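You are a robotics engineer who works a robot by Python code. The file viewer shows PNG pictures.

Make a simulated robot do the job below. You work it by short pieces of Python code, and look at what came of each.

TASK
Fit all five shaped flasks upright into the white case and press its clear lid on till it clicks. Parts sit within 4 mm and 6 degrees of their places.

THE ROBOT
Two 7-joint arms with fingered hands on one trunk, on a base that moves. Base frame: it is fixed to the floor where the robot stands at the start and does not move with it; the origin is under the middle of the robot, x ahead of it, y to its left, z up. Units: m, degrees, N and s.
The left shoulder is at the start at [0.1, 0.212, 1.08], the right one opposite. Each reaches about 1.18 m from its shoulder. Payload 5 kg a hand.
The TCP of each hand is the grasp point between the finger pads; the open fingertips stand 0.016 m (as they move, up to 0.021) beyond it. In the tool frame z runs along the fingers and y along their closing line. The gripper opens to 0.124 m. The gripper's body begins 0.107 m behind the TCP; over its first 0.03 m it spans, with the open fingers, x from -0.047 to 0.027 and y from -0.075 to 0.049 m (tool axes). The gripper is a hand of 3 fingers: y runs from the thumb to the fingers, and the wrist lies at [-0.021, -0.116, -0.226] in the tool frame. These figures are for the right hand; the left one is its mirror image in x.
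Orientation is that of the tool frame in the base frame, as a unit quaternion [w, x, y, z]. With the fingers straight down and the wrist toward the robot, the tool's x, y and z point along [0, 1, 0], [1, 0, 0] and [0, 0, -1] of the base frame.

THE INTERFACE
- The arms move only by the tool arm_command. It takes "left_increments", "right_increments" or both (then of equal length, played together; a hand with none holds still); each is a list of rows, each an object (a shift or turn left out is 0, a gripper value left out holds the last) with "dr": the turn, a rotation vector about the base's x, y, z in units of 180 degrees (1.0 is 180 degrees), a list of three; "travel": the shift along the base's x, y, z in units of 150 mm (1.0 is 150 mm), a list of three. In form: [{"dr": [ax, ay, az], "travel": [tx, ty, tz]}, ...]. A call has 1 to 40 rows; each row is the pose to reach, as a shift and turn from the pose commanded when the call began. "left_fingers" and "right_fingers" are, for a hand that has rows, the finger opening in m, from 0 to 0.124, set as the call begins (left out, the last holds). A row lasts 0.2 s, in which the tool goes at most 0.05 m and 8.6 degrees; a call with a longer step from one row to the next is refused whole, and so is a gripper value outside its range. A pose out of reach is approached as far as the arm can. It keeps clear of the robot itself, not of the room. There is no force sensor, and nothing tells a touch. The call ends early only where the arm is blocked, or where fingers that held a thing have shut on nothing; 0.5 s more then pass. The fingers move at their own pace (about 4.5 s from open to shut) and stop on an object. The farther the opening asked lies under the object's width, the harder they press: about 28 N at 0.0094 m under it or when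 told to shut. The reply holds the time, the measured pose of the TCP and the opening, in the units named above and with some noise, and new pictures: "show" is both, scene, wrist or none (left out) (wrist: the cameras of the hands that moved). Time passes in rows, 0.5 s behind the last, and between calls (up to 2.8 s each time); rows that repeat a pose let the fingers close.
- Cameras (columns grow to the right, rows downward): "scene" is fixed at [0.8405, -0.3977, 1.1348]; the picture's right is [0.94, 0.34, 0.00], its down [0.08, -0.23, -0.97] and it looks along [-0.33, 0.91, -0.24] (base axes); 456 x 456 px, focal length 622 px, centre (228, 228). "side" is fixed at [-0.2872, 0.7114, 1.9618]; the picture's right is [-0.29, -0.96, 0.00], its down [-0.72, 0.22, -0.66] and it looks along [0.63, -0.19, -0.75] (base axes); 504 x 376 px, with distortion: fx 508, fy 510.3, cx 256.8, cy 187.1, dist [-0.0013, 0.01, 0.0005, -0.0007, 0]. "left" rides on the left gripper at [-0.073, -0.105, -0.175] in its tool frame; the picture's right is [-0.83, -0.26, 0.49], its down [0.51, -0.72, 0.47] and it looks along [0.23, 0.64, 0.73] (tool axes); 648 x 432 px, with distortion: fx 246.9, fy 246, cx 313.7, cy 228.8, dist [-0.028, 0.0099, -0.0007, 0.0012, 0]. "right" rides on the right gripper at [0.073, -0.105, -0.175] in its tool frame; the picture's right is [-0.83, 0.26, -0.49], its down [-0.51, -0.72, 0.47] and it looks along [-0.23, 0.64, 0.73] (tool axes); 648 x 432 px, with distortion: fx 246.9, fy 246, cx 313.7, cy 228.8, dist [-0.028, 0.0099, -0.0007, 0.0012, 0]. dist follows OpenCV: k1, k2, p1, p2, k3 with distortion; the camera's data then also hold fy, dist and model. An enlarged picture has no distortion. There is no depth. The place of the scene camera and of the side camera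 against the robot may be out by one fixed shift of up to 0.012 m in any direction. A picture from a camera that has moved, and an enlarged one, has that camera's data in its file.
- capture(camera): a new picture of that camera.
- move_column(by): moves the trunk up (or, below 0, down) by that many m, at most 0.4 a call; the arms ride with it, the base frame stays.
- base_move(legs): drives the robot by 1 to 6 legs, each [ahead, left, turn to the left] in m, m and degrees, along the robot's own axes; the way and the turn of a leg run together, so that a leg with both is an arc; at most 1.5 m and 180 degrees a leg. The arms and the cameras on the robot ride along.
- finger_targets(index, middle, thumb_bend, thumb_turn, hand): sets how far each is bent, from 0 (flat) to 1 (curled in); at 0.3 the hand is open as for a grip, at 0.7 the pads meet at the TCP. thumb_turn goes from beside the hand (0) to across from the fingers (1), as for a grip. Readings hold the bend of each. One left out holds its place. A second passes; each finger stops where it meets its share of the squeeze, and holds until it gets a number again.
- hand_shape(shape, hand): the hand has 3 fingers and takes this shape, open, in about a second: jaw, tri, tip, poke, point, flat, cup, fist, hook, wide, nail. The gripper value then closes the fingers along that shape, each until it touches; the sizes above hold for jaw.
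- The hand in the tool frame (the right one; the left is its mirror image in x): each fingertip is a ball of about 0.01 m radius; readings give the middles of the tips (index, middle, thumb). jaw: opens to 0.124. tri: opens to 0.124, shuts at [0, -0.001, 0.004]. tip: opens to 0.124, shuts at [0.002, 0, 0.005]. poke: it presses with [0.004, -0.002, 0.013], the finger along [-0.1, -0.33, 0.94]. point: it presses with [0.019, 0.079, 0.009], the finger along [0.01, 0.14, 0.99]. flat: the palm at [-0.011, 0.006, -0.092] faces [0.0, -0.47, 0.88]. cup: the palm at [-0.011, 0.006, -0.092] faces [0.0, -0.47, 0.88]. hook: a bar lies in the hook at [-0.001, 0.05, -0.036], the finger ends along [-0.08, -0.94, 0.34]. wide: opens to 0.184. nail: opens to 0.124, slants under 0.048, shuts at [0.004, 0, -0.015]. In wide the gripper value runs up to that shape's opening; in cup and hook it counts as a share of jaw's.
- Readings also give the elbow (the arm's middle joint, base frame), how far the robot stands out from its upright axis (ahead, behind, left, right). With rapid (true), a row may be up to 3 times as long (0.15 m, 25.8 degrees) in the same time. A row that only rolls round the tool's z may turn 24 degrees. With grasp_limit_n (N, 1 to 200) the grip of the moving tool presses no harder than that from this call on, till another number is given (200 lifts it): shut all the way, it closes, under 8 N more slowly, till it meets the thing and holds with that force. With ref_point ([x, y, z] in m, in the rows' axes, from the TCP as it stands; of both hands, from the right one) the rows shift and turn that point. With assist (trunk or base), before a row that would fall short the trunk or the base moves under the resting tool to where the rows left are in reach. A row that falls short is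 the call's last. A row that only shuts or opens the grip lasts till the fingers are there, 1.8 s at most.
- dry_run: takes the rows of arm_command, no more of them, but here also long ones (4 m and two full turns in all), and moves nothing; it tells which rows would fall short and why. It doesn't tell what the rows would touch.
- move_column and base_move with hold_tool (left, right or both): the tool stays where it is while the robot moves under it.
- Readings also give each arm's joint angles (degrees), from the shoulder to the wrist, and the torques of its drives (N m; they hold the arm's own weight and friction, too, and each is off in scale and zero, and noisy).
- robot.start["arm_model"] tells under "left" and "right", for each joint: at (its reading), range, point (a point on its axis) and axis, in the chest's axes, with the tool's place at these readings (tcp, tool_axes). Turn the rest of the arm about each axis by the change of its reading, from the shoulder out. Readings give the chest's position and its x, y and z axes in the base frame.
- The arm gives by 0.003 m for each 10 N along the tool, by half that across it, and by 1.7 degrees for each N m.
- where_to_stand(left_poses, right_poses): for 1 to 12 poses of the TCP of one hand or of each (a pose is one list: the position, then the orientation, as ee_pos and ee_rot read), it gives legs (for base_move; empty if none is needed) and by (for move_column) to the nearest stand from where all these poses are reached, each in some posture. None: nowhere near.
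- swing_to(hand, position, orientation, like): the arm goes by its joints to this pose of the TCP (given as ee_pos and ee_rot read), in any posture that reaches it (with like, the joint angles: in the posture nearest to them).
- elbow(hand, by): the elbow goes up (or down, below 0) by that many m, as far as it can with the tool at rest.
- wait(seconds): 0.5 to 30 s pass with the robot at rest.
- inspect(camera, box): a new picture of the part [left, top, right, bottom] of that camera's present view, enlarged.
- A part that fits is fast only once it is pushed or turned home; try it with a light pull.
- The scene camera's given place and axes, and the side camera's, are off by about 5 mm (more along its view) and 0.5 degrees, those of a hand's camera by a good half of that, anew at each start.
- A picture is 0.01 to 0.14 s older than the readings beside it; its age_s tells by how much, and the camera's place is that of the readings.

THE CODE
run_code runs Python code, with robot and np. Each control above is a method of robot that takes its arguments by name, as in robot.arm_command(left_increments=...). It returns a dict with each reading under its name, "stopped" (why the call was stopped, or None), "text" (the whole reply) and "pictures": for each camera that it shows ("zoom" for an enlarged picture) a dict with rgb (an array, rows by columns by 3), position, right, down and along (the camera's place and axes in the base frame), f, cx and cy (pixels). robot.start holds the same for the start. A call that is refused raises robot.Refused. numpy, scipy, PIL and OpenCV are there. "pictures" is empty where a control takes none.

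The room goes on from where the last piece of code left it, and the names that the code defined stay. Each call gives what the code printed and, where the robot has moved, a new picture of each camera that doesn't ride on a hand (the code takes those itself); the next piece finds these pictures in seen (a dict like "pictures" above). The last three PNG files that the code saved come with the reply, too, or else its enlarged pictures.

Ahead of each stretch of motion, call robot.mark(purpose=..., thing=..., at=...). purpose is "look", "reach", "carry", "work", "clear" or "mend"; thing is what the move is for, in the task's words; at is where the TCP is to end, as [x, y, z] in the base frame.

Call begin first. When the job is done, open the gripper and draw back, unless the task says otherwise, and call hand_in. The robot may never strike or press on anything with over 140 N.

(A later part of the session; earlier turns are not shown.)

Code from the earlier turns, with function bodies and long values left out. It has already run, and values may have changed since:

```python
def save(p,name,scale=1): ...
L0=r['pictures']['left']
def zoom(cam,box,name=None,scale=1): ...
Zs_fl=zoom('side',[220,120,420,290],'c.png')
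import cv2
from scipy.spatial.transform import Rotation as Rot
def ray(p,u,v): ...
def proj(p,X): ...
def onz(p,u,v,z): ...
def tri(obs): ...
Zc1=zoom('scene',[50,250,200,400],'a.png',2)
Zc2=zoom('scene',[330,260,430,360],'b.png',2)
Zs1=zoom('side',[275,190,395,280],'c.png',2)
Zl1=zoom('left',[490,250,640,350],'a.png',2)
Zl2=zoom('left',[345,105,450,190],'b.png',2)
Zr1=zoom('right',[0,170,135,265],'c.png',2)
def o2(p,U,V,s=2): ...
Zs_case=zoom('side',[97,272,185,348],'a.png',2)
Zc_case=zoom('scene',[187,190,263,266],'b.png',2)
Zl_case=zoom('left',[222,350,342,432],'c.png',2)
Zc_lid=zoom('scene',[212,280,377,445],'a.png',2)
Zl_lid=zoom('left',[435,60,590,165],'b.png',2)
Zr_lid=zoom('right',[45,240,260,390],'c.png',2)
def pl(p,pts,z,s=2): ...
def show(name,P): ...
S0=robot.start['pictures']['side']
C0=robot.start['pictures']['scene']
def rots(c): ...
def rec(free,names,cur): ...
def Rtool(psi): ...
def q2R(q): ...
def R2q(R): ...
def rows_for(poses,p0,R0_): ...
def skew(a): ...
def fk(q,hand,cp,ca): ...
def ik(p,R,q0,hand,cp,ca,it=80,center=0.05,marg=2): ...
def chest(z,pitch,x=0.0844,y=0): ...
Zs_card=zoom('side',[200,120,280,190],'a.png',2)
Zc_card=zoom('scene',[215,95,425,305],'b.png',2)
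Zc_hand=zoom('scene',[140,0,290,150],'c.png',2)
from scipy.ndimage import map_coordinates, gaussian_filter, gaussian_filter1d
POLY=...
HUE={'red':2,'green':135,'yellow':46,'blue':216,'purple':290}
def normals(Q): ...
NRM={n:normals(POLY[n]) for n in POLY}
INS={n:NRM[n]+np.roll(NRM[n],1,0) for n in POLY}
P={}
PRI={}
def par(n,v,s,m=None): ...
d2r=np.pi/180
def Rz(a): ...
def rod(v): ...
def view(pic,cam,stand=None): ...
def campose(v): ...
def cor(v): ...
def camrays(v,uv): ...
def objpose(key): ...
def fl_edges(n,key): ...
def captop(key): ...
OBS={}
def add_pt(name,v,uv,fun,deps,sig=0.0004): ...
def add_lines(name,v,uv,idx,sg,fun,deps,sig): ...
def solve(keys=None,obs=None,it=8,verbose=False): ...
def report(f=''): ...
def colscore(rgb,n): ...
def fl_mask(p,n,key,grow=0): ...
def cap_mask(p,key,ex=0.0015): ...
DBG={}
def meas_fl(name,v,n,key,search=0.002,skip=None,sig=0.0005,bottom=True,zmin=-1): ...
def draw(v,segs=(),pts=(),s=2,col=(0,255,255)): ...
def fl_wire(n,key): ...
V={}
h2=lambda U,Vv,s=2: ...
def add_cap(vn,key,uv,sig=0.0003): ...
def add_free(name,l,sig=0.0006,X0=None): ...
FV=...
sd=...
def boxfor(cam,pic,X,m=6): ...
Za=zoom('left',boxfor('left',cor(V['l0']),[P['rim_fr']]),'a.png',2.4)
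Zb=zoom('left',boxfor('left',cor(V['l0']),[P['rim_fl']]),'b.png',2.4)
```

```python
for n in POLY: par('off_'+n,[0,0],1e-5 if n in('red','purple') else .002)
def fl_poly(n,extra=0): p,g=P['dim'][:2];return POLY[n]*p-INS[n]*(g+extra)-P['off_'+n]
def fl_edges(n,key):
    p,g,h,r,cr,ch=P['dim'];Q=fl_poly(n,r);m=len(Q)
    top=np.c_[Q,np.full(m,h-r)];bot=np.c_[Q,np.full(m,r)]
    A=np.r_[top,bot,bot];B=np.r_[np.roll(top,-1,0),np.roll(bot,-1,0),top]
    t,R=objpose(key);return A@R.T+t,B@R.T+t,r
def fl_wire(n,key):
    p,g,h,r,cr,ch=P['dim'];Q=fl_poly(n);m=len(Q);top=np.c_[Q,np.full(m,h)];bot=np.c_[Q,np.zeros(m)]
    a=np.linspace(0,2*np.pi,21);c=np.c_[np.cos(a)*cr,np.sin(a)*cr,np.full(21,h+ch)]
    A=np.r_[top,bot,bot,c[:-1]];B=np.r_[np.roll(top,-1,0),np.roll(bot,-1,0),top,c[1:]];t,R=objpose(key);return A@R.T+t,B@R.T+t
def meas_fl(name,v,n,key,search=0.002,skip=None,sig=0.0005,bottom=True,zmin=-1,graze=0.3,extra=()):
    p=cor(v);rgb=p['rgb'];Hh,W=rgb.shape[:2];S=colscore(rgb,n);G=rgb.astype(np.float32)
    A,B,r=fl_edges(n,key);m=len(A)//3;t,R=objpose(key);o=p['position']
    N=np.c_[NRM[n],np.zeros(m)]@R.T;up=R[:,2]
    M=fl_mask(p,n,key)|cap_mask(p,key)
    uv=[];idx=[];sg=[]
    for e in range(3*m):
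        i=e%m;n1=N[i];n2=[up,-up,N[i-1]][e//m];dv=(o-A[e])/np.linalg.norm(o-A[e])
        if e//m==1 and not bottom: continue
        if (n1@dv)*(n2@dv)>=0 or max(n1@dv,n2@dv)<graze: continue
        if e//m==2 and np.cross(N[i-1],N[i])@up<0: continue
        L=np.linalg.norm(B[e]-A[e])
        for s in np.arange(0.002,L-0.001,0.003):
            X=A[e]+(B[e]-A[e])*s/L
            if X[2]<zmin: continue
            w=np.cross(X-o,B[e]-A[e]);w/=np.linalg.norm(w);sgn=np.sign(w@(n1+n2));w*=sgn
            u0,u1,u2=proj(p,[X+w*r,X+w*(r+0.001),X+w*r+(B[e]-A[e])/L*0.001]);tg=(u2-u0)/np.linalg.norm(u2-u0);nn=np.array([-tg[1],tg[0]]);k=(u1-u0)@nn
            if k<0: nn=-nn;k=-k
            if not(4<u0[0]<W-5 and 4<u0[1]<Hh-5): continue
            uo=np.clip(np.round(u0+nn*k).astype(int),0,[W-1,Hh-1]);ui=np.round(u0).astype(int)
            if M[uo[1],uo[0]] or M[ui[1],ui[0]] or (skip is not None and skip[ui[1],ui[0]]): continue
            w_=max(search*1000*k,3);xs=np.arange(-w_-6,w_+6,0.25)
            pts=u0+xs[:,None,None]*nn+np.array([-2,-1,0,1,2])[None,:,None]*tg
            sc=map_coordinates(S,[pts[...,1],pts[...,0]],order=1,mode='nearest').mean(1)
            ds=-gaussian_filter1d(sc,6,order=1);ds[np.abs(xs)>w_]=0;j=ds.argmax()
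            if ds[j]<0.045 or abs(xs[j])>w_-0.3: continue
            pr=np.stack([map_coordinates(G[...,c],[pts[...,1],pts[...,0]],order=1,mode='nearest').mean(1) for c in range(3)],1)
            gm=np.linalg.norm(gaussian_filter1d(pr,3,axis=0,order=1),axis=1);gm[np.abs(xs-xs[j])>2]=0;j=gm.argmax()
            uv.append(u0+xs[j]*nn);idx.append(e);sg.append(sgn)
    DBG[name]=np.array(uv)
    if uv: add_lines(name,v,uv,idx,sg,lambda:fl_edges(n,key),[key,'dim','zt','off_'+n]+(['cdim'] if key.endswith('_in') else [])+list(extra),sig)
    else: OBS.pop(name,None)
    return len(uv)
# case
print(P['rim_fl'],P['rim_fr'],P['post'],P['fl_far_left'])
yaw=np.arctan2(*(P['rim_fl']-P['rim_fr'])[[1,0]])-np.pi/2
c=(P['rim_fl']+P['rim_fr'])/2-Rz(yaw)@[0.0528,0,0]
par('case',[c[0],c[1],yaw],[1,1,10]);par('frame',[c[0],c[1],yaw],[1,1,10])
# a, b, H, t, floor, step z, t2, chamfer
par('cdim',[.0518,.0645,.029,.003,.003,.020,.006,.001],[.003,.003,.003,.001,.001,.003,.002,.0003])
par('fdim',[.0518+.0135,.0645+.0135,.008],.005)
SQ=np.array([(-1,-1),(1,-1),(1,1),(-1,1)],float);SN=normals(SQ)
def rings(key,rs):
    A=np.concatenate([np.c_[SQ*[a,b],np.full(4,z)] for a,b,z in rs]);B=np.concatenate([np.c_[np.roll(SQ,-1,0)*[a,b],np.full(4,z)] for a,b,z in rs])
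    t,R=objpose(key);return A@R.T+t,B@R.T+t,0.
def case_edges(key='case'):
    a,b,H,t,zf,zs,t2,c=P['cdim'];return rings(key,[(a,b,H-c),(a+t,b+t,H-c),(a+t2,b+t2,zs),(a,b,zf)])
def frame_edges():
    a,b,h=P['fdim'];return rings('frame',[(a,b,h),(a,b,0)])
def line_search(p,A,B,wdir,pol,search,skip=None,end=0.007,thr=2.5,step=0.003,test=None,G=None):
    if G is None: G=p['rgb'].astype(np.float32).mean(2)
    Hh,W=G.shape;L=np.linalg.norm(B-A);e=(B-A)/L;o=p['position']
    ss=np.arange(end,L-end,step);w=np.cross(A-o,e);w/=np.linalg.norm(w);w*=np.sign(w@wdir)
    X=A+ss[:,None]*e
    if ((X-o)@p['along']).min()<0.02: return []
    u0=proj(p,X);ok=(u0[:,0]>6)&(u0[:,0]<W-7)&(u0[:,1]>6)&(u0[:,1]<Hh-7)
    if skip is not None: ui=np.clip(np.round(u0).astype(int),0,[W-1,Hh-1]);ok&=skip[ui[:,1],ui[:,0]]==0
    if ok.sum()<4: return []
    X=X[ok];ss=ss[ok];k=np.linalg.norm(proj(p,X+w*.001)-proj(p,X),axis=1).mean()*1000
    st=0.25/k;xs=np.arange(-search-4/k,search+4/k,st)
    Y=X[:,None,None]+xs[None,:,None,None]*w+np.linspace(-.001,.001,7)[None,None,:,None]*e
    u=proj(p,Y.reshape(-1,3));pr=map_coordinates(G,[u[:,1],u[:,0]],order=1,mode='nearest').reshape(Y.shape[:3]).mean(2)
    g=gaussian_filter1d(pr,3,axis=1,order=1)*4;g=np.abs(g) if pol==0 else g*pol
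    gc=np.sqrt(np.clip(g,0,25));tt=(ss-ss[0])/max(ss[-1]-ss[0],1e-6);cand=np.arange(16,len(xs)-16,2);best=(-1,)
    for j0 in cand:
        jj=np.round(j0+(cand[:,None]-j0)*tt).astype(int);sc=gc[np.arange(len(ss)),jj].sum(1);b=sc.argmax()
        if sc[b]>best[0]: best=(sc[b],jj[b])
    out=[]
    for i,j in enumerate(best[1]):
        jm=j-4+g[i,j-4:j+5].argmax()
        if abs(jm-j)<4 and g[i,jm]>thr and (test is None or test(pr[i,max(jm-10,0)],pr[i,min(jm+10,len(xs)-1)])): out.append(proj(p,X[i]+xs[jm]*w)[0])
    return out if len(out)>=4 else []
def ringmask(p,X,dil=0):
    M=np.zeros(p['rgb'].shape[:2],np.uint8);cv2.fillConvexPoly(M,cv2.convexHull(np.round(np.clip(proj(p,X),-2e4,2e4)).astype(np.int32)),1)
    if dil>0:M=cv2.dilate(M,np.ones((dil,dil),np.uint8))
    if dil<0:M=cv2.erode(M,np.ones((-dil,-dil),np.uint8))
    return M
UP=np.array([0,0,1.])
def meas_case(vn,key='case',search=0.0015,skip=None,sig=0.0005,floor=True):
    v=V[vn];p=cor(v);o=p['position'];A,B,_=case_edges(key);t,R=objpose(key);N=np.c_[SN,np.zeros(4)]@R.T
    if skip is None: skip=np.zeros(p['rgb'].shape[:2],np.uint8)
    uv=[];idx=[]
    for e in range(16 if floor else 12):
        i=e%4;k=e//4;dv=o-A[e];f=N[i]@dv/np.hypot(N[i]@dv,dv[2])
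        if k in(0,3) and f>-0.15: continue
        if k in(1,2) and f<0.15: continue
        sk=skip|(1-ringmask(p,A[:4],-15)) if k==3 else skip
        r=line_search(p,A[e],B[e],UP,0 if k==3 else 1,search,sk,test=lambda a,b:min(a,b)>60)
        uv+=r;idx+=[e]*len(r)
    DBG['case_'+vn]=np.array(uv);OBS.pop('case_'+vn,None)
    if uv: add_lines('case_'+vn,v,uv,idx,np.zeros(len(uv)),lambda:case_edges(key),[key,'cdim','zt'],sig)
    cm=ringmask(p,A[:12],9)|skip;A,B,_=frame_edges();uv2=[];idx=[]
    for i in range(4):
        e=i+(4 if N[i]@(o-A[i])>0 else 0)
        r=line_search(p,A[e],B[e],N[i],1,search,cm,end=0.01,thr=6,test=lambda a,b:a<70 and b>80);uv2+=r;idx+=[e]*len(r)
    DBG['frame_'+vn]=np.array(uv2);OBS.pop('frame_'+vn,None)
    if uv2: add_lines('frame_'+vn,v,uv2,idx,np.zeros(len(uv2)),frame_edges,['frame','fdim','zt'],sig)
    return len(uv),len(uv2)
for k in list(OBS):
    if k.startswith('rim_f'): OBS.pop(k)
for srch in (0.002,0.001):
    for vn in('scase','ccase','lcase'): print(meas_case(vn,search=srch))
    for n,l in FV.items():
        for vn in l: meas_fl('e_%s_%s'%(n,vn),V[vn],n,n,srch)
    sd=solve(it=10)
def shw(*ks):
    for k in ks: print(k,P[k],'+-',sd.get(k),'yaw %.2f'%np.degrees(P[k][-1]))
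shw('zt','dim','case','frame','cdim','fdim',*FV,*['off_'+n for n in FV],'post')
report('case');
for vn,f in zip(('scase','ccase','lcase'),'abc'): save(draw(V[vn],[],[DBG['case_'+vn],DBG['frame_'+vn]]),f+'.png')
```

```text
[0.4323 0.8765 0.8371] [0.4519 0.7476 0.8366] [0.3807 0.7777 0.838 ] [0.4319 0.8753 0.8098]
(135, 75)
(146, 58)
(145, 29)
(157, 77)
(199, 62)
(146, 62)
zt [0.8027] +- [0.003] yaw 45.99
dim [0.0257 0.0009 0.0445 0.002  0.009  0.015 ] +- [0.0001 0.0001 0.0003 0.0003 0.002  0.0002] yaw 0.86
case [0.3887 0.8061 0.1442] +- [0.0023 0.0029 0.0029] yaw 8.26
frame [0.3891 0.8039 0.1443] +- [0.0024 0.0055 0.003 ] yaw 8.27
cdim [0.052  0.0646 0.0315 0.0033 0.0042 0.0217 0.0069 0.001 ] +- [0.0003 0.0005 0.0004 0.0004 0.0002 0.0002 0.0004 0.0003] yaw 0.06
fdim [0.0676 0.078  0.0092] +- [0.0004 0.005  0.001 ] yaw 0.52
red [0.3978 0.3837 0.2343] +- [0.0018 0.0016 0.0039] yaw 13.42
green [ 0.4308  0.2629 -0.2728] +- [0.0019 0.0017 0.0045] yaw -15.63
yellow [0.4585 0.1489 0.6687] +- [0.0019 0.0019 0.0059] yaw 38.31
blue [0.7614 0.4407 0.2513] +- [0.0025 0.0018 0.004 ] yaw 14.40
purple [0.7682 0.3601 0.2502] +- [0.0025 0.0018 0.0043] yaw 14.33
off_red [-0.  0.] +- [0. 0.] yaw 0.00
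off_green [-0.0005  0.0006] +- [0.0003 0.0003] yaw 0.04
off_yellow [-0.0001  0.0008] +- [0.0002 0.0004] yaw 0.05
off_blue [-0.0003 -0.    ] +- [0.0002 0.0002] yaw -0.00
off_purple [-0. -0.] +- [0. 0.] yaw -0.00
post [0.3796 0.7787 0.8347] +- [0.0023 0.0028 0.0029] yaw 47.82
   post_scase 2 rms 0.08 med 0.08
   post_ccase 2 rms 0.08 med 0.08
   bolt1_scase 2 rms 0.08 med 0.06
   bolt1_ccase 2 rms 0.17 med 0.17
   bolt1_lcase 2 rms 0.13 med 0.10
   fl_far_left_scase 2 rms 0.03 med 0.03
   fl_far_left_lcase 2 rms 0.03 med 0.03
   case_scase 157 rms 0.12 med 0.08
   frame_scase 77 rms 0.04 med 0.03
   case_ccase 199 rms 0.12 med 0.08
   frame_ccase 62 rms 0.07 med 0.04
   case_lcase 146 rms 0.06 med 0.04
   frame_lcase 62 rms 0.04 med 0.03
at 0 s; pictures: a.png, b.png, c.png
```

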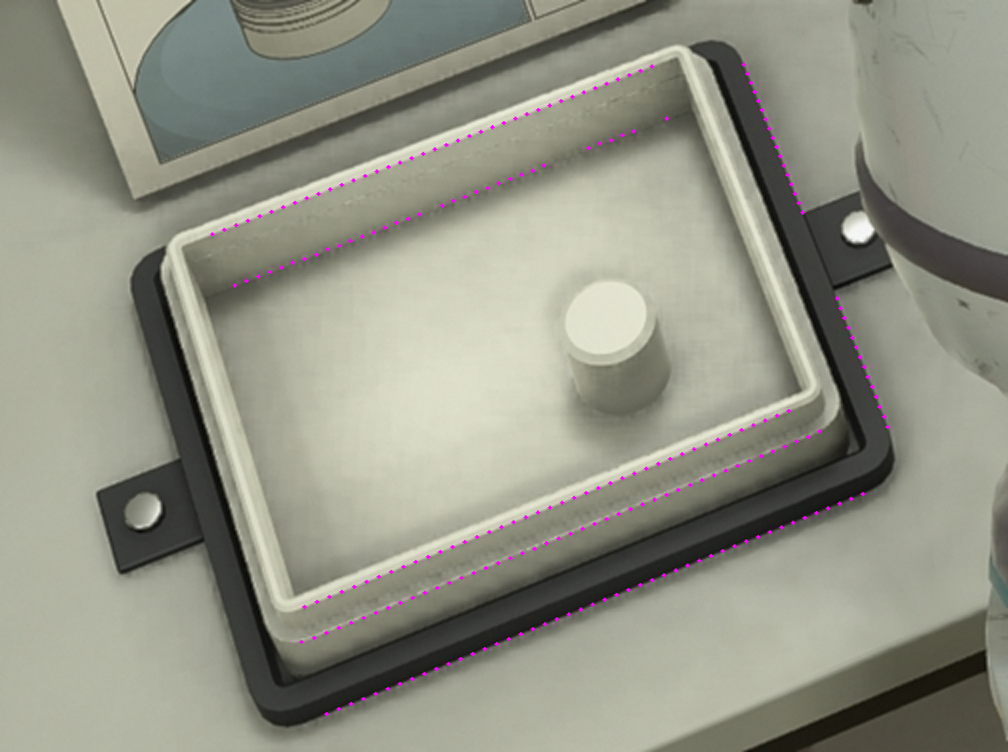

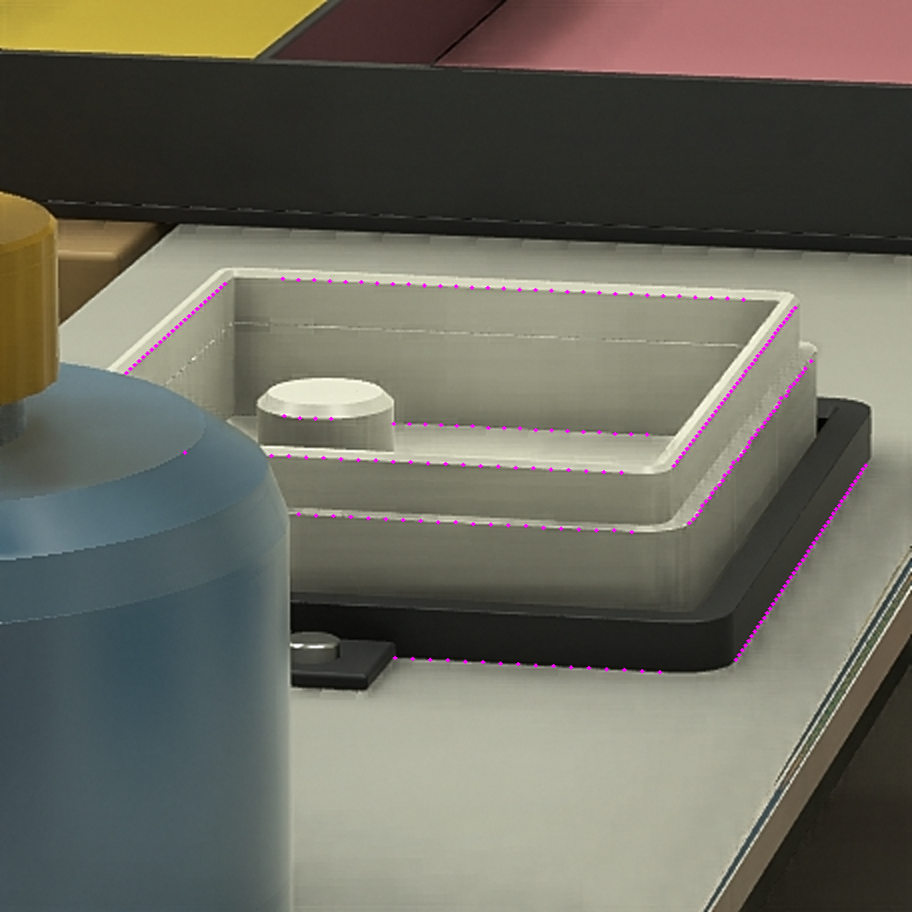

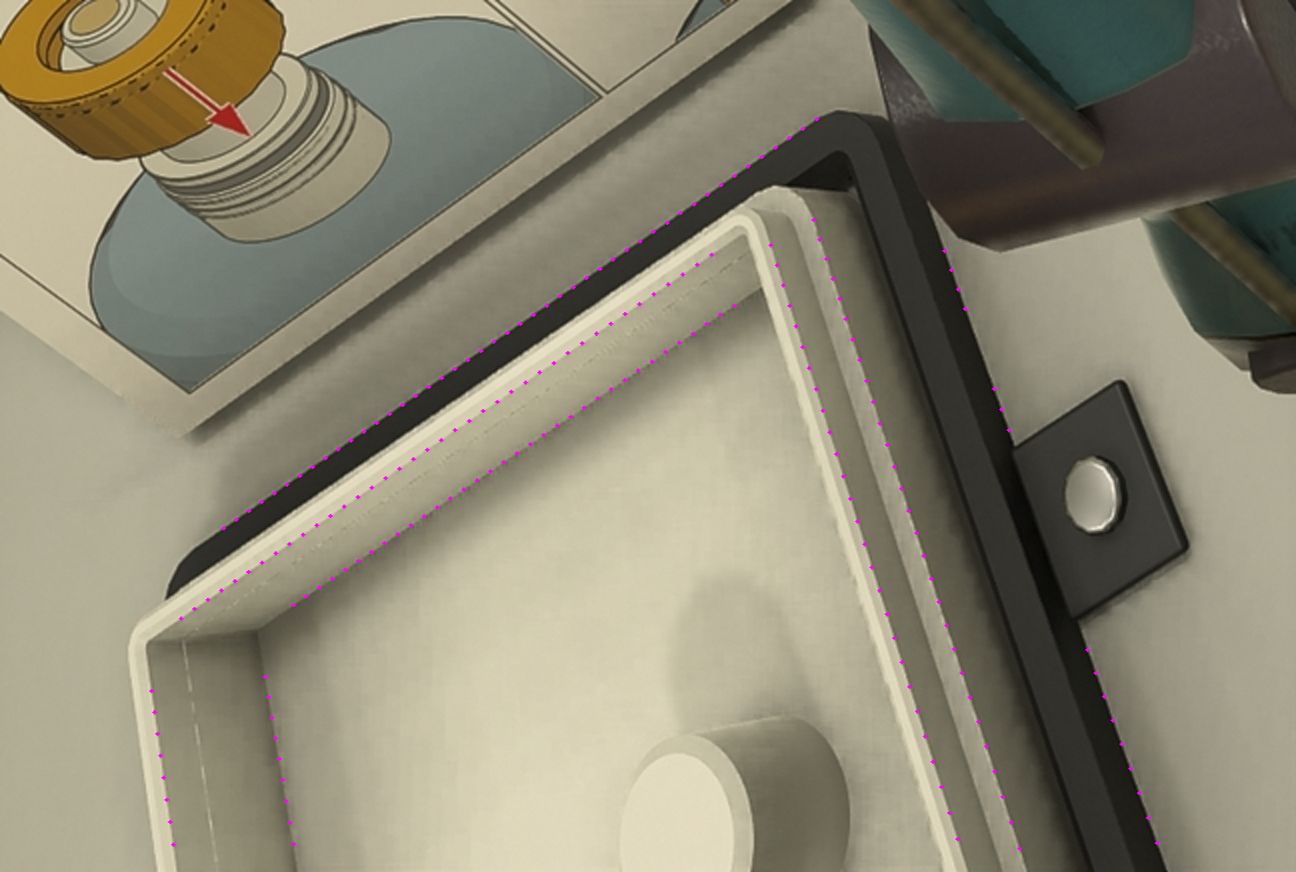

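```python
par('fdim',[.0676,.0804,.009],.002);P['frame']=P['case'].copy()
for vn in('scase','ccase','lcase'): meas_case(vn,search=0.001)
sd=solve(); shw('case','frame','cdim','fdim')
def rep(r):
    global LAST
    LAST=r
    print('stopped:',r['stopped'],'| t',r['clock'],'pos',r['left_ee_pos'],'rot',r['left_ee_rot'],'gap',r['left_finger_gap'])
    print('  q',r['left_joint angles'],'elbow',r['left_elbow'],'chest',r['chest position'],'\n  tips',r['left_fingertips'],r['left_bend'],'\n  tq',r['left_joint torques'])
robot.mark(purpose='reach',thing='purple flask',at=[0.768,0.360,0.864])
r=robot.move_column(by=0.285,hold_tool='left'); print(r['text'])
LAST=r
```

```text
case [0.3887 0.8062 0.1446] +- [0.0023 0.0028 0.0029] yaw 8.28
frame [0.3888 0.8065 0.1444] +- [0.0023 0.0028 0.0029] yaw 8.27
cdim [0.052  0.0646 0.0315 0.0034 0.0043 0.0217 0.007  0.001 ] +- [0.0003 0.0004 0.0004 0.0004 0.0002 0.0002 0.0003 0.0003] yaw 0.06
fdim [0.0676 0.0805 0.0091] +- [0.0004 0.0004 0.0009] yaw 0.52
clock: 4.9
left_ee_pos: [0.4593, 0.5781, 1.044]
left_ee_rot: [0.0, 0.707, 0.707, 0.0]
left_finger_gap: 0.1237
left_shape: jaw
left_bend: [0.3, 0.3, 0.3, 0.97]
left_fingertips: [[-0.0086, 0.0706, 0.0032], [0.0157, 0.071, 0.0054], [0.0002, -0.0726, 0.0023]]
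left_joint angles: [-2.2, 42.0, 37.6, 120.6, 53.9, -88.7, -2.9]
left_joint torques: [14.87, 37.49, 16.89, 5.87, 0.29, 1.6, 0.16]
left_elbow: [-0.0296, 0.5468, 1.0324]
right_ee_pos: [0.7322, 0.0943, 1.3788]
right_ee_rot: [-0.001, 0.707, 0.707, 0.002]
right_finger_gap: 0.1239
right_shape: jaw
right_bend: [0.3, 0.3, 0.3, 0.97]
right_fingertips: [[0.0083, 0.0702, 0.0039], [-0.0159, 0.0721, 0.0046], [0.0001, -0.0715, 0.0017]]
right_joint angles: [92.3, 8.8, -50.2, 89.2, 42.1, -111.5, 54.7]
right_joint torques: [43.0, -1.82, 13.71, 6.08, -1.23, 0.68, -0.14]
right_elbow: [0.4894, -0.2584, 1.3359]
trunk travel left (down, up): [-0.554, 0.01]
robot x, y, heading: [-0.0, 0.0036, -0.1]
stands out: [0.827, 0.26, 0.668, 0.344]
chest position: [-0.0066, 0.0003, 1.3742]
chest axes: [[0.9872, 0.0, -0.1594], [0.0, 1.0, -0.0001], [0.1594, 0.0001, 0.9872]]
at 5 s; pictures: scene, side
```

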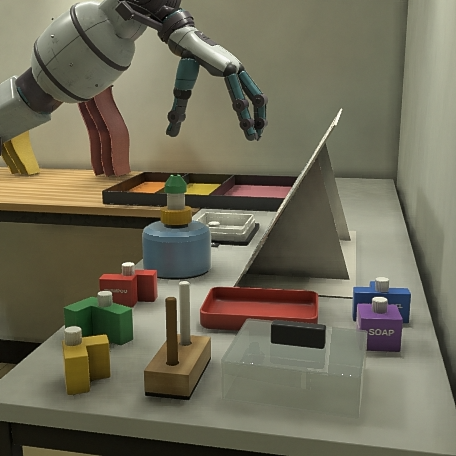

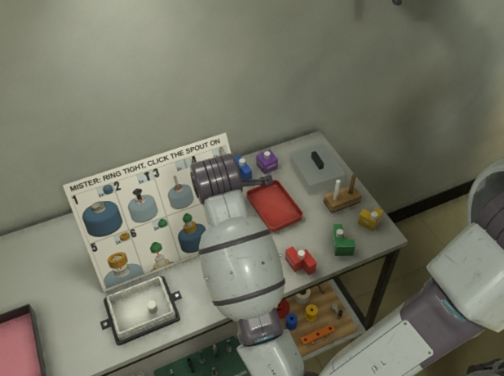

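```python
from scipy.interpolate import PchipInterpolator
def getchest(r=None):
    r=r or LAST;return np.array(r['chest position']),np.array(r['chest axes']).T
TY=P['frame'][2];RT=Rz(TY)
V['s0']=view(S0,'side');V['c0']=view(C0,'scene')
ct=P['cardtop'].copy();cb=onz(cor(V['l0']),421,261,P['zt'][0]);cb2=onz(cor(V['scase']),67,98,P['zt'][0])
mis=tri([(cor(V['c0']),175,175),(cor(V['l0']),394,346)]);rod1=tri([(cor(V['c0']),184,283),(cor(V['l0']),592,102)]);rod2=tri([(cor(V['c0']),171,299),(cor(V['l0']),635,72)])
print(ct,cb,cb2,mis,rod1,rod2,'table frame',RT.T@ct,RT.T@cb,RT.T@cb2,RT.T@P['tcorner'],RT.T@captop('blue'),RT.T@captop('purple'))
mis=mis[0];rod1=rod1[0];rod2=rod2[0]
WALLU=(RT.T@P['tcorner'])[0]+0.012
def dseg(X,a,b):
    t=np.clip((X-a)@(b-a)/((b-a)@(b-a)),0,1);return np.linalg.norm(X-a-t[:,None]*(b-a),axis=1)
def dcyl(X,c,r,top): return np.hypot(np.maximum(np.hypot(X[:,0]-c[0],X[:,1]-c[1])-r,0),np.maximum(X[:,2]-top,0))
def obst(X):
    e1=ct-cb;e2=RT[:,1]*np.linalg.norm(cb2-cb);s=np.clip((X-cb)@e1/(e1@e1),0,1);t=np.clip((X-cb)@e2/(e2@e2),0,1)
    return {'card':np.linalg.norm(X-cb-s[:,None]*e1-t[:,None]*e2,axis=1),'mister':np.minimum(dcyl(X,mis,.026,mis[2]),dcyl(X,mis,.055,0.89)),
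      'rods':np.minimum(dcyl(X,rod1,.007,rod1[2]),dcyl(X,rod2,.007,rod2[2])),'wall':WALLU-X@RT[:,0]}
HS=np.array([[0,-.025,0,.012],[.004,.025,0,.022],[0,-.04,-.03,.015],[.004,.05,-.035,.022],[.004,.03,-.09,.03],[0,-.05,-.08,.02],[.01,-.02,-.13,.04],[.02,-.07,-.17,.04],[.021,-.116,-.226,.045],[-.073,-.105,-.175,.025]])
def spheres(q,cp,ca,load=0):
    t,T,pts,axs=fk(q,'left',cp,ca)
    S=[np.c_[HS[:,:3]@T.T+t,HS[:,3]]];lab=['hand%d'%i for i in range(len(HS))]
    f=(pts[5]-pts[4])
    S.append([np.r_[pts[5]+axs[5]*.025,.05],np.r_[pts[5]-axs[5]*.025,.05],np.r_[pts[4]+f*.8,.05],np.r_[pts[4]+f*.55,.085],np.r_[pts[4]+f*.33,.09],np.r_[pts[4],.06],np.r_[pts[3],.07],np.r_[(pts[3]+pts[2])/2,.07]]);lab+=['w6a','w6b','f8','f55','f33','f0','elbow','upper']
    if load: S.append([np.r_[t+T[:,2]*.035,load]]);lab+=['load']
    return np.concatenate(S),lab
def path(wps,vmax=0.04,wmax=7.5,nmin=2,ramp=True):
    W=np.array(wps,float);d=np.maximum(np.linalg.norm(np.diff(W[:,:3],axis=0),axis=1)/vmax,np.linalg.norm(np.diff(W[:,3:],axis=0),axis=1)/wmax)
    s=np.r_[0,np.cumsum(np.maximum(d,1e-3)**0.75)];F=PchipInterpolator(s,W);ss=np.linspace(0,s[-1],1500);D=F(ss)
    c=np.r_[0,np.cumsum(np.maximum(np.linalg.norm(np.diff(D[:,:3],axis=0),axis=1)/vmax,np.linalg.norm(np.diff(D[:,3:],axis=0),axis=1)/wmax))]
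    n=nmin
    while True:
        i=np.arange(n);w=np.minimum(1,np.minimum((i+.7)/3.,(n-1-i+.5)/3.)) if ramp else np.ones(n)
        if w.sum()>=c[-1]:break
        n+=1
    return F(np.interp(np.cumsum(w)/w.sum()*c[-1],c,ss))
def Rof(w): return rod(np.radians([w[4],w[5],0]))@Rtool(w[3]) if len(w)>4 else Rtool(w[3])
def sim(rows,q=None,load=0,center=0.02,verbose=True):
    cp,ca=getchest();q=np.array(LAST['left_joint angles'] if q is None else q);worst={};mm=999;em=0
    for i,w in enumerate(rows):
        q,e,m,pts=ik(w[:3],Rof(w),q,'left',cp,ca,it=12,center=center);mm=min(mm,m);em=max(em,e)
        S,lab=spheres(q,cp,ca,load)
        for k,d in obst(S[:,:3]).items():
            d=d-S[:,3];j=d.argmin()
            if k not in worst or d[j]<worst[k][0]: worst[k]=(round(float(d[j]),3),lab[j],i)
    if verbose: print(len(rows),'rows; margin %.0f err %.4f'%(mm,em),worst,'q',q.round(0),'elbow',pts[3].round(2))
    return q
CMD=np.array([0.459,0.578,1.0445,0,0,0.])
def pad(w): w=list(w);return np.array(w+list(CMD[len(w):]),float)
def mkrows(rows): return rows_for([(w[:3],Rof(w)) for w in rows],CMD[:3],Rof(CMD))
LOG=[]
def go(wps,fingers=None,hold=0,limit=None,**kw):
    global CMD
    rows=path([CMD]+[pad(w) for w in wps],**kw);rows=np.r_[rows,np.repeat(rows[-1:],hold,0)]
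    a=dict(left_increments=mkrows(rows))
    if fingers is not None:a['left_fingers']=fingers
    if limit is not None:a['grasp_limit_n']=limit
    r=robot.arm_command(**a);CMD=rows[-1].copy();rep(r)
    e=np.array(r['left_ee_pos'])-CMD[:3];er=np.degrees(Rot.from_matrix(q2R(r['left_ee_rot'])@Rof(CMD).T).as_rotvec())
    print('  rows',len(rows),'cmd',CMD,'err mm',(e*1000).round(1),'deg',er.round(2));LOG.append((CMD.copy(),r))
    if r['stopped']: print(r['text'])
    return r
def dry(wps,**kw):
    rows=path([CMD]+[pad(w) for w in wps],**kw)
    if len(rows)>40: rows=rows[np.round(np.linspace(0,len(rows)-1,40)).astype(int)]
    print(robot.dry_run(left_increments=mkrows(rows))['text'].split('\n')[0])
w1=[[0.52,0.42,1.035,6],[0.70,0.36,0.98,18]]
q=sim(path([CMD]+[pad(w) for w in w1]))
q=sim(path([w1[-1],[0.768,0.36,0.91,22],[0.768,0.36,0.864,22]]),q)
q=sim(path([[0.768,0.36,0.864,22],[0.75,0.36,0.95,22],[0.56,0.43,1.04,20],[0.47,0.6,1.06,20],[0.42,0.76,0.97,20],[0.42,0.77,0.90,20]]),q,load=.04)
q=sim(path([[0.42,0.77,0.90,20],[0.42,0.77,0.866,20]]),q)
dry(w1+[[0.768,0.36,0.864,22],[0.75,0.36,0.95,22],[0.56,0.43,1.04,20],[0.47,0.6,1.06,20],[0.42,0.76,0.97,20],[0.42,0.77,0.866,20]])
```

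```text
[0.6751 0.5032 1.0662] [0.5297 0.4814 0.8027] [0.4679 0.8925 0.8027] (array([0.3992, 0.5519, 0.9705]), [0.1, 0.1]) (array([0.5643, 0.2176, 0.9065]), [0.0, 0.0]) (array([0.5717, 0.1668, 0.906 ]), [0.3, 0.3]) table frame [0.7405 0.4009 1.0662] [0.5934 0.4002 0.8027] [0.5914 0.8159 0.8027] [0.8864 0.0154 0.8035] [0.8169 0.3266 0.8622] [0.812  0.2458 0.8622]
13 rows; margin 14 err 0.0000 {'card': (0.088, 'hand3', 7), 'mister': (0.063, 'hand0', 1), 'rods': (0.159, 'hand0', 9), 'wall': (0.083, 'hand3', 12)} q [ 35.  41. -20. 107.  24. -86.  41.] elbow [0.2  0.51 1.05]
7 rows; margin 29 err 0.0000 {'card': (0.086, 'f55', 6), 'mister': (0.047, 'f0', 6), 'rods': (0.141, 'f55', 6), 'wall': (0.017, 'hand3', 6)} q [ 38.  34. -26.  88.  17. -74.  44.] elbow [0.23 0.47 1.03]
23 rows; margin 17 err 0.0000 {'card': (0.049, 'load', 22), 'mister': (0.039, 'load', 13), 'rods': (0.146, 'f55', 0), 'wall': (0.017, 'hand3', 0)} q [-22.  51.  38.  98.  55. -58.   4.] elbow [-0.11  0.6   1.11]
3 rows; margin 45 err 0.0000 {'card': (0.042, 'hand3', 2), 'mister': (0.097, 'hand9', 2), 'rods': (0.484, 'hand9', 2), 'wall': (0.302, 'hand3', 2)} q [-20.  49.  35.  95.  54. -55.   3.] elbow [-0.11  0.59  1.1 ]
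every row is in reach
at 5 s; pictures: scene, side
```

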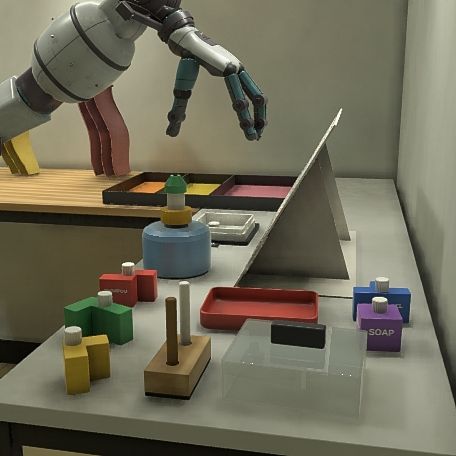

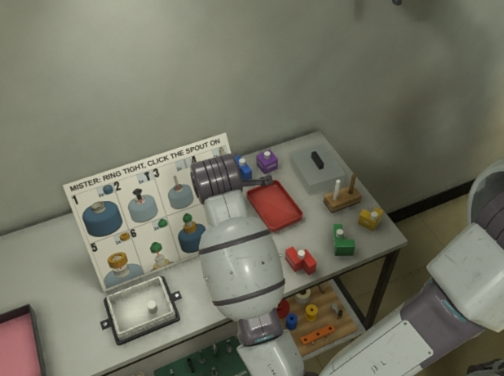

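```python
r=robot.elbow(hand='left',by=0.15); rep(r)
sim(path([CMD]+[pad(w) for w in w1]))
r=go(w1,fingers=0.045)
L1=robot.capture(camera='left')['pictures']['left'];save(L1,'a.png',2)
CAMT=np.array([-0.073,-0.105,-0.175])
print(L1['position']-Rof(CMD)@CAMT)
```

```text
stopped: None | t 6.7 pos [0.4583, 0.578, 1.0448] rot [0.0, 0.707, 0.707, 0.0] gap 0.1237
  q [-25.5, 60.3, 40.6, 120.6, 63.6, -67.4, 10.2] elbow [-0.087, 0.6408, 1.1765] chest [-0.008, 0.0009, 1.3728] 
  tips [[-0.0086, 0.0706, 0.0032], [0.0157, 0.071, 0.0054], [0.0002, -0.0726, 0.0023]] [0.3, 0.3, 0.3, 0.97] 
  tq [11.02, 34.94, 23.1, 3.58, -0.06, 1.62, 0.06]
13 rows; margin 14 err 0.0000 {'card': (0.088, 'hand3', 7), 'mister': (0.063, 'hand0', 1), 'rods': (0.159, 'hand0', 9), 'wall': (0.083, 'hand3', 12)} q [ 41.  49. -32. 106.  30. -82.  50.] elbow [0.21 0.56 1.11]
stopped: None | t 10.2 pos [0.6982, 0.3596, 0.9808] rot [-0.001, 0.589, 0.808, -0.001] gap 0.0445
  q [38.3, 46.1, -26.8, 106.4, 28.0, -83.6, 47.0] elbow [0.2067, 0.5433, 1.0839] chest [-0.0079, 0.0009, 1.3726] 
  tips [[-0.0082, 0.0316, 0.005], [0.015, 0.0314, 0.0046], [0.0007, -0.0329, 0.0036]] [0.56, 0.56, 0.56, 1.0] 
  tq [40.81, 24.04, 21.55, 6.26, -1.19, 1.4, 0.13]
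  rows 13 cmd [ 0.7   0.36  0.98 18.    0.    0.  ] err mm [-1.8 -0.4  0.8] deg [-0.03  0.16 -0.18]
[0.699  0.3593 0.981 ]
at 10 s; pictures: scene, side, a.png
```

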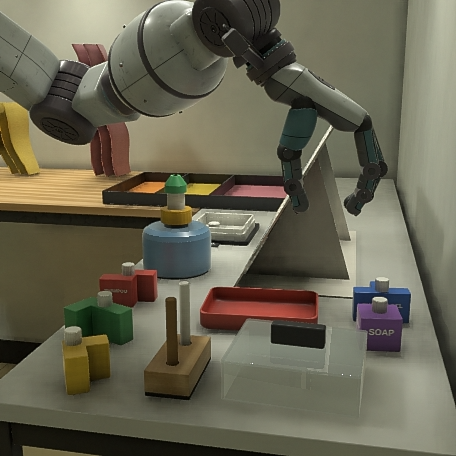

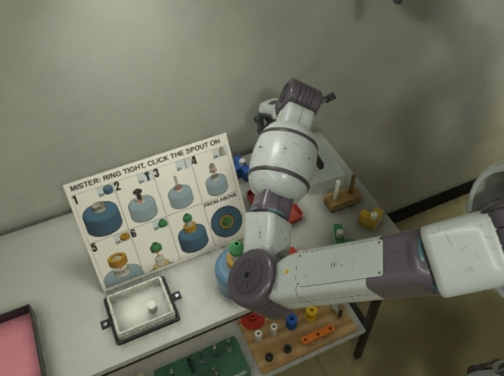

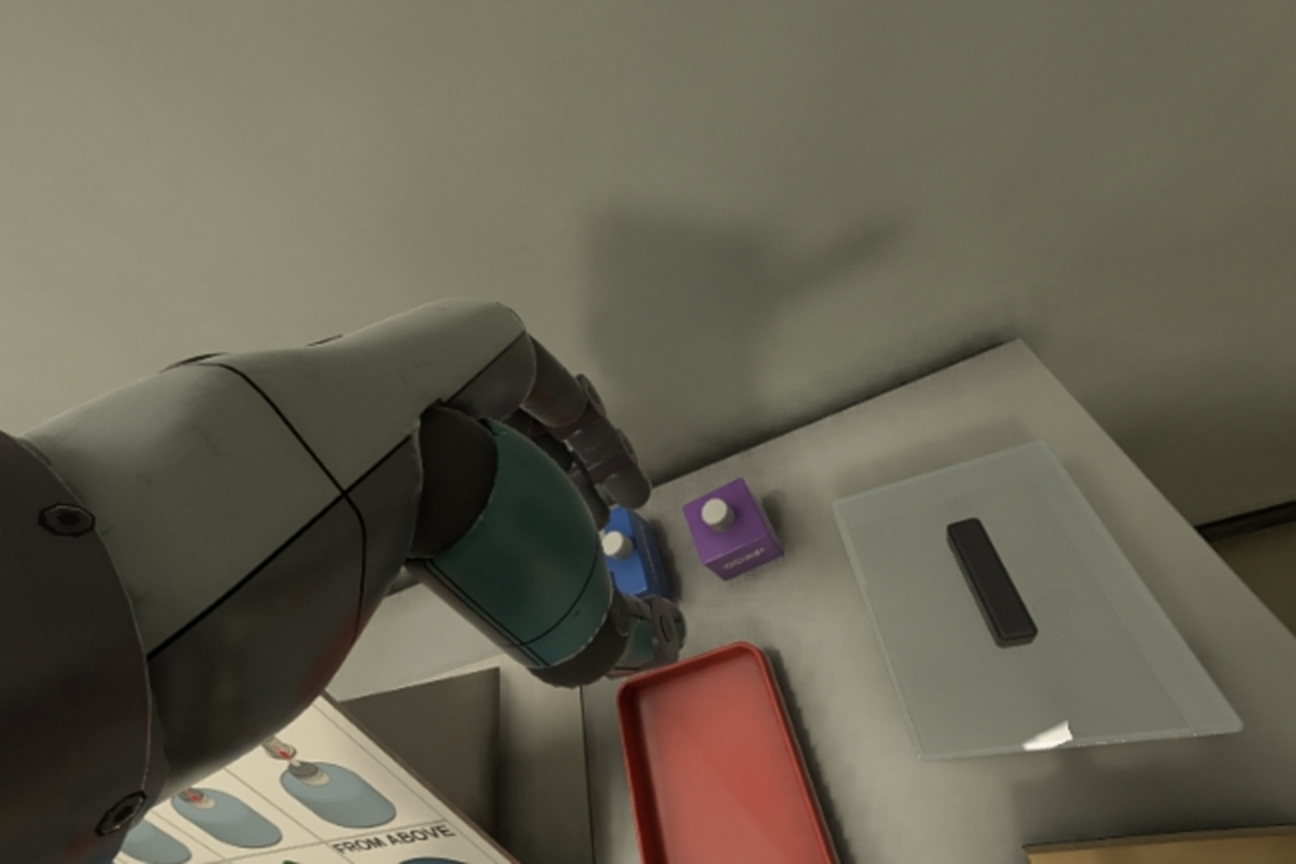

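```python
def shot(vn,cam,X,stand=None,m=6):
    full=robot.capture(camera=cam)['pictures'][cam] if cam in('left','right') else {'scene':C0,'side':S0}[cam]
    pic=zoom(cam,boxfor(cam,cor(view(full,cam,stand)),X,m));V[vn]=view(pic,cam,stand);return V[vn]
def tipsw(r=None,c=None):
    r=r or LAST;c=CMD if c is None else c
    return np.array(r['left_fingertips'])@Rof(c).T+c[:3]
shot('L1p','left',np.r_[fl_wire('purple','purple')[0],fl_wire('blue','blue')[0],tipsw()[:1]],'L1')
shot('L1lid','left',[[0.7678,0.2866,.85],[0.7771,0.1712,.85],[0.635,0.1588,.85],[0.6255,0.2741,.85],P['tcorner']],'L1',m=12)
shot('C1t','scene',tipsw(),m=20)
save(draw(V['L1p'],[fl_wire('purple','purple'),fl_wire('blue','blue')],[proj(cor(V['L1p']),tipsw())]),'a.png')
save(draw(V['L1lid'],[],[proj(cor(V['L1lid']),P['tcorner'])]),'b.png')
save(draw(V['C1t'],[],[proj(cor(V['C1t']),tipsw())]),'c.png')
```

```text
at 10 s; pictures: a.png, b.png, c.png
```

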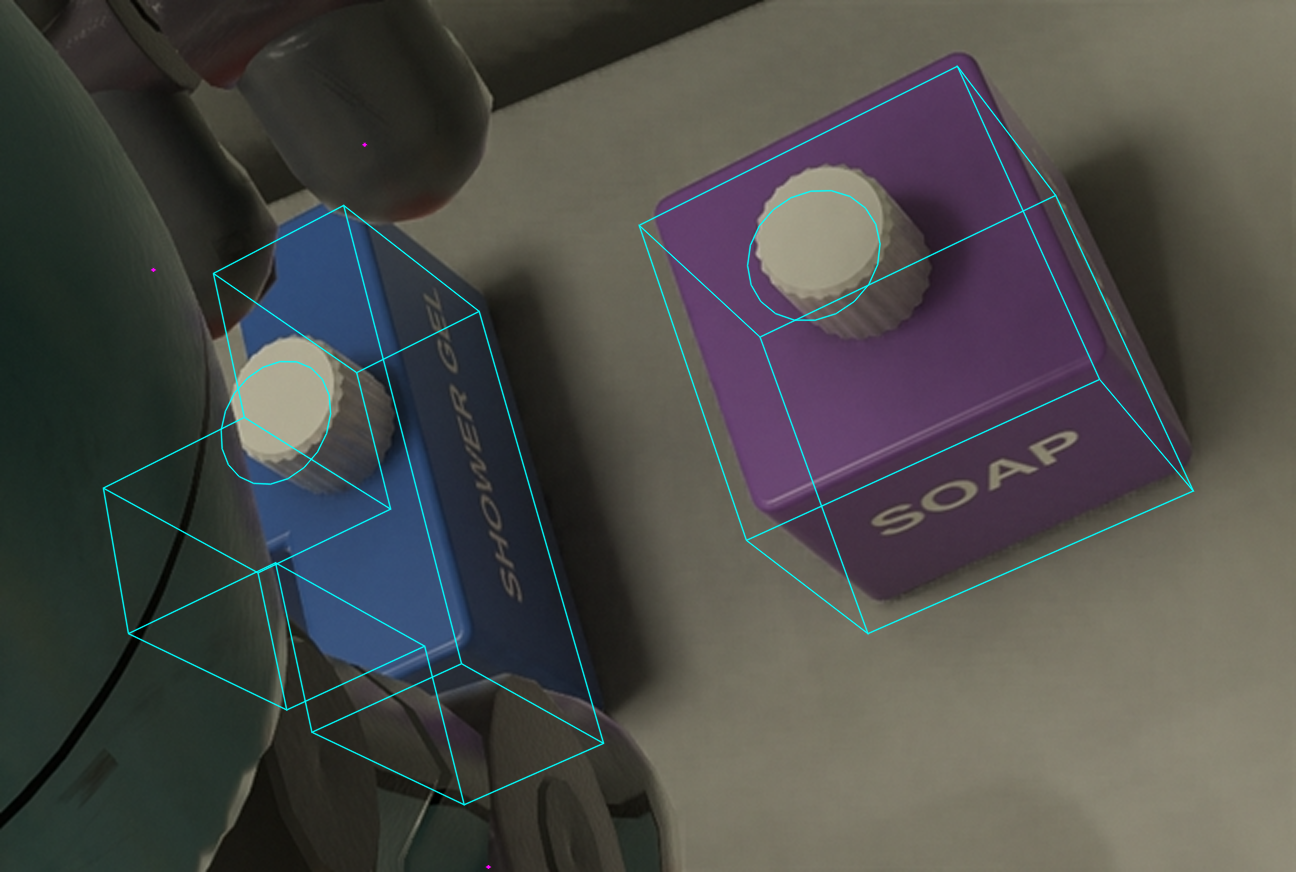

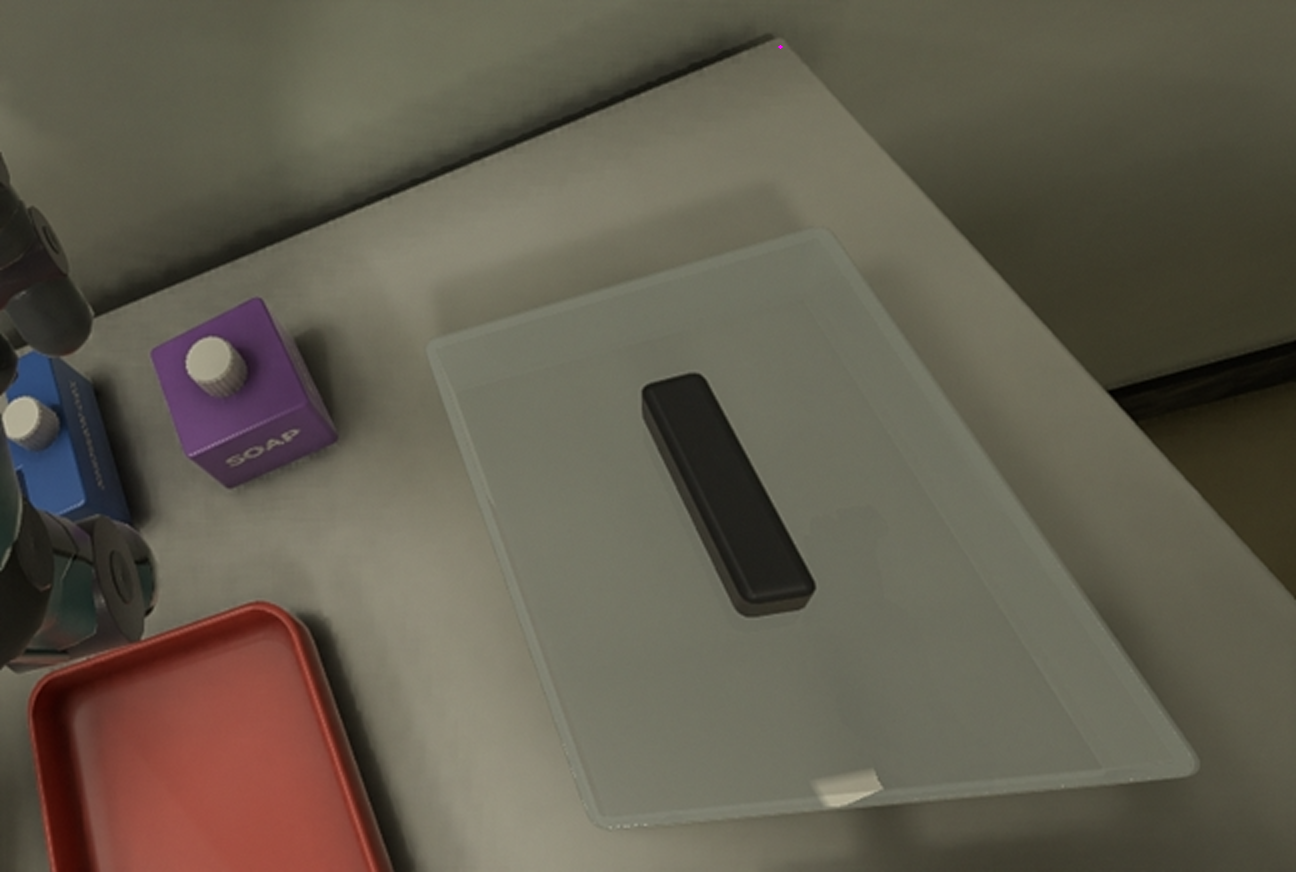

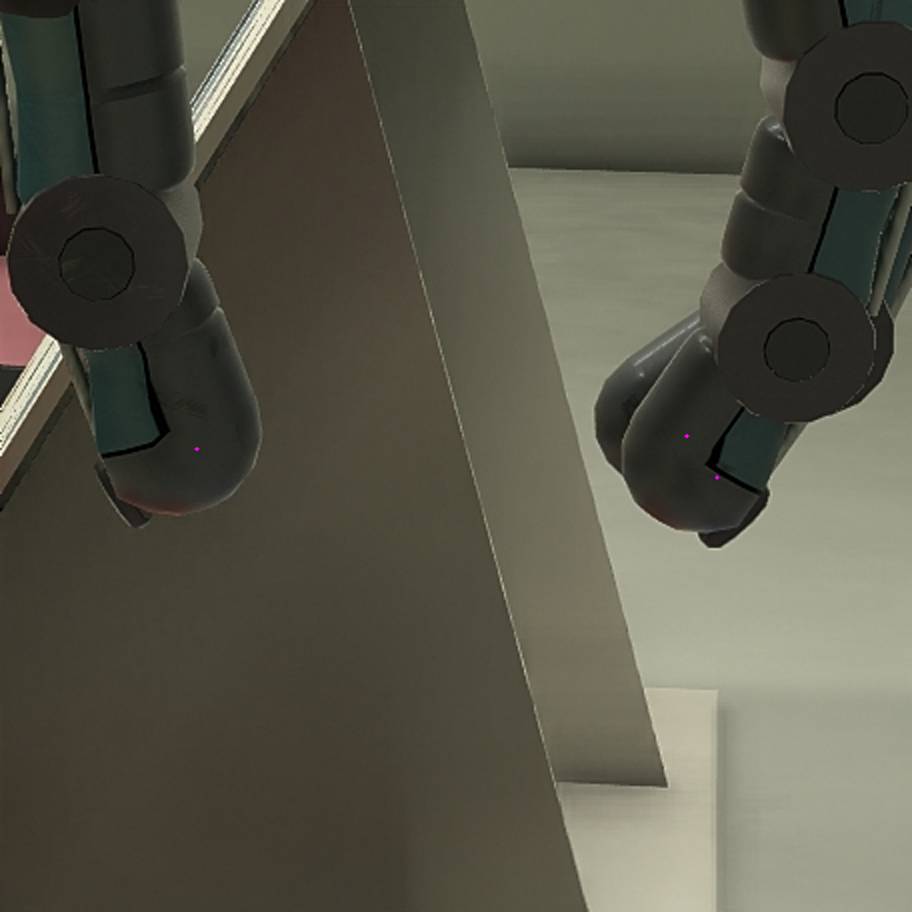

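```python
def orth(M): U,_,Vt=np.linalg.svd(M);return U@Vt
RM=orth(Rtool(0).T@np.c_[L0['right'],L0['down'],L0['along']]+Rtool(18).T@np.c_[L1['right'],L1['down'],L1['along']])
ST={}
def stand(name,pic=None,r=None,c=None,touch=False):
    r=r or LAST;c=CMD if c is None else c
    if pic is None: pic=robot.capture(camera='left')['pictures']['left']
    Rc=orth(np.c_[pic['right'],pic['down'],pic['along']])@RM.T;pc=pic['position']-Rc@CAMT
    w=0.0 if touch else 0.7
    t=(pc+np.array(r['left_ee_pos'])+w*c[:3])/(2+w);R=orth(Rc+q2R(r['left_ee_rot'])*.6+w*.4*Rof(c))
    ST[name]=dict(t=t,R=R,tips=np.array(r['left_fingertips']),cmd=np.array(c).copy(),full=pic)
    par('v_'+name,np.zeros(6),[.0005]*3+[.1*d2r]*3)
    print('stand',name,'cam-cmd',((pc-c[:3])*1000).round(1),np.degrees(Rot.from_matrix(Rc@Rof(c).T).as_rotvec()).round(2))
def tcp(name): s=ST[name];c=P['v_'+name];return s['t']+c[:3],rod(c[3:])@s['R']
def campose(v):
    c=P['cam_'+v['cam']]
    if v['cam']=='left':
        t,R=tcp(v['stand']);return t+R@(CAMT+RM@c[:3]),R@RM@rod(c[3:])
    if v['stand']: c=c+P['v_'+v['stand']]
    return v['o']+v['R']@c[:3],v['R']@rod(c[3:])
def tips(name): t,R=tcp(name);return ST[name]['tips']@R.T+t
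stand('L0',L0,robot.start,np.array([0.4588,0.578,1.0445,0,0,0]));stand('L1',L1)
def add_tip(vn,st,i,uv,sig=0.0004): add_pt('tip%d_%s'%(i,vn),V[vn],uv,lambda:tips(st)[i],['v_'+st],sig)
add_tip('C1t','L1',0,h2(697,456));add_tip('C1t','L1',2,h2(178,432));add_tip('L1p','L1',0,h2(388,119))
add_tip('chand','L0',2,h2(200,792),.0006);add_tip('chand','L0',0,h2(668,818),.0006)
add_cap('L1p','purple',h2(822,230));add_cap('L1p','blue',h2(286,397))
add_free('tcorner',[('L1lid',780,37)],0.001)
sd=solve()
for srch in (0.0015,0.001):
    meas_fl('e_purple_L1p',V['L1p'],'purple','purple',srch)
    sk=np.zeros((436,648),np.uint8);sk[:,:185]=1;sk[330:]=1;sk[:115]=1
    meas_fl('e_blue_L1p',V['L1p'],'blue','blue',srch,skip=sk)
    sd=solve()
shw('zt','dim','case','cdim',*FV,'cam_left','cam_scene','cam_side','cam_right','v_L0','v_L1');report('tip');report('L1')
save(draw(V['L1p'],[fl_wire('purple','purple'),fl_wire('blue','blue')],[proj(cor(V['L1p']),tips('L1')),DBG['e_purple_L1p']]),'a.png')
```

```text
stand L0 cam-cmd [-1.8 -0.5 -0.7] [-0.07 -0.09  0.05]
stand L1 cam-cmd [-1.2 -0.7  0.9] [ 0.03  0.1  -0.05]
zt [0.7999] +- [0.0006] yaw 45.83
dim [0.0259 0.0008 0.0449 0.0021 0.009  0.015 ] +- [0.0001 0.0001 0.0002 0.0003 0.002  0.0002] yaw 0.86
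case [0.3883 0.8112 0.1437] +- [0.0009 0.0011 0.002 ] yaw 8.23
cdim [0.0523 0.0651 0.0318 0.0033 0.0043 0.0218 0.007  0.001 ] +- [0.0002 0.0003 0.0004 0.0003 0.0002 0.0002 0.0003 0.0003] yaw 0.06
red [0.3971 0.3858 0.2338] +- [0.0006 0.0007 0.0033] yaw 13.40
green [ 0.4302  0.2641 -0.2735] +- [0.0007 0.0008 0.0039] yaw -15.67
yellow [0.4581 0.1492 0.6679] +- [0.0008 0.0009 0.0055] yaw 38.27
blue [0.7633 0.4429 0.2508] +- [0.0006 0.0007 0.0034] yaw 14.37
purple [0.77   0.3617 0.2506] +- [0.0006 0.0007 0.0035] yaw 14.36
cam_left [-0.0026  0.0031  0.003  -0.0025 -0.0006  0.0029] +- [0.0006 0.0006 0.0007 0.0018 0.0021 0.002 ] yaw 0.16
cam_scene [ 0.0045 -0.0033 -0.0042 -0.001  -0.0008  0.0025] +- [0.0017 0.0006 0.0019 0.0004 0.0018 0.0006] yaw 0.15
cam_side [ 0.0041 -0.0028  0.002   0.0069 -0.0029  0.0023] +- [0.0021 0.0016 0.0028 0.0011 0.0014 0.0015] yaw 0.13
cam_right [ 0.0005  0.0008 -0.0025 -0.0011 -0.0047  0.0035] +- [0.0012 0.0014 0.0014 0.003  0.0028 0.0025] yaw 0.20
v_L0 [-0.0001 -0.0001 -0.0001 -0.0007 -0.0001 -0.0003] +- [0.0005 0.0005 0.0004 0.0015 0.0014 0.0015] yaw -0.02
v_L1 [ 0.0001  0.0001  0.0001  0.0004  0.0006 -0.0004] +- [0.0005 0.0005 0.0004 0.0016 0.0015 0.0016] yaw -0.02
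   tip0_C1t 2 rms 0.53 med 0.49
   tip2_C1t 2 rms 0.05 med 0.04
   tip0_L1p 2 rms 0.26 med 0.23
   tip2_chand 2 rms 0.32 med 0.29
   tip0_chand 2 rms 1.05 med 1.04
   tip0_L1p 2 rms 0.26 med 0.23
   cap_purple_L1p 2 rms 0.18 med 0.18
   cap_blue_L1p 2 rms 0.21 med 0.17
   tcorner_L1lid 2 rms 0.29 med 0.29
   e_purple_L1p 58 rms 0.20 med 0.19
   e_blue_L1p 1 rms 0.12 med 0.12
at 10 s; pictures: a.png
```

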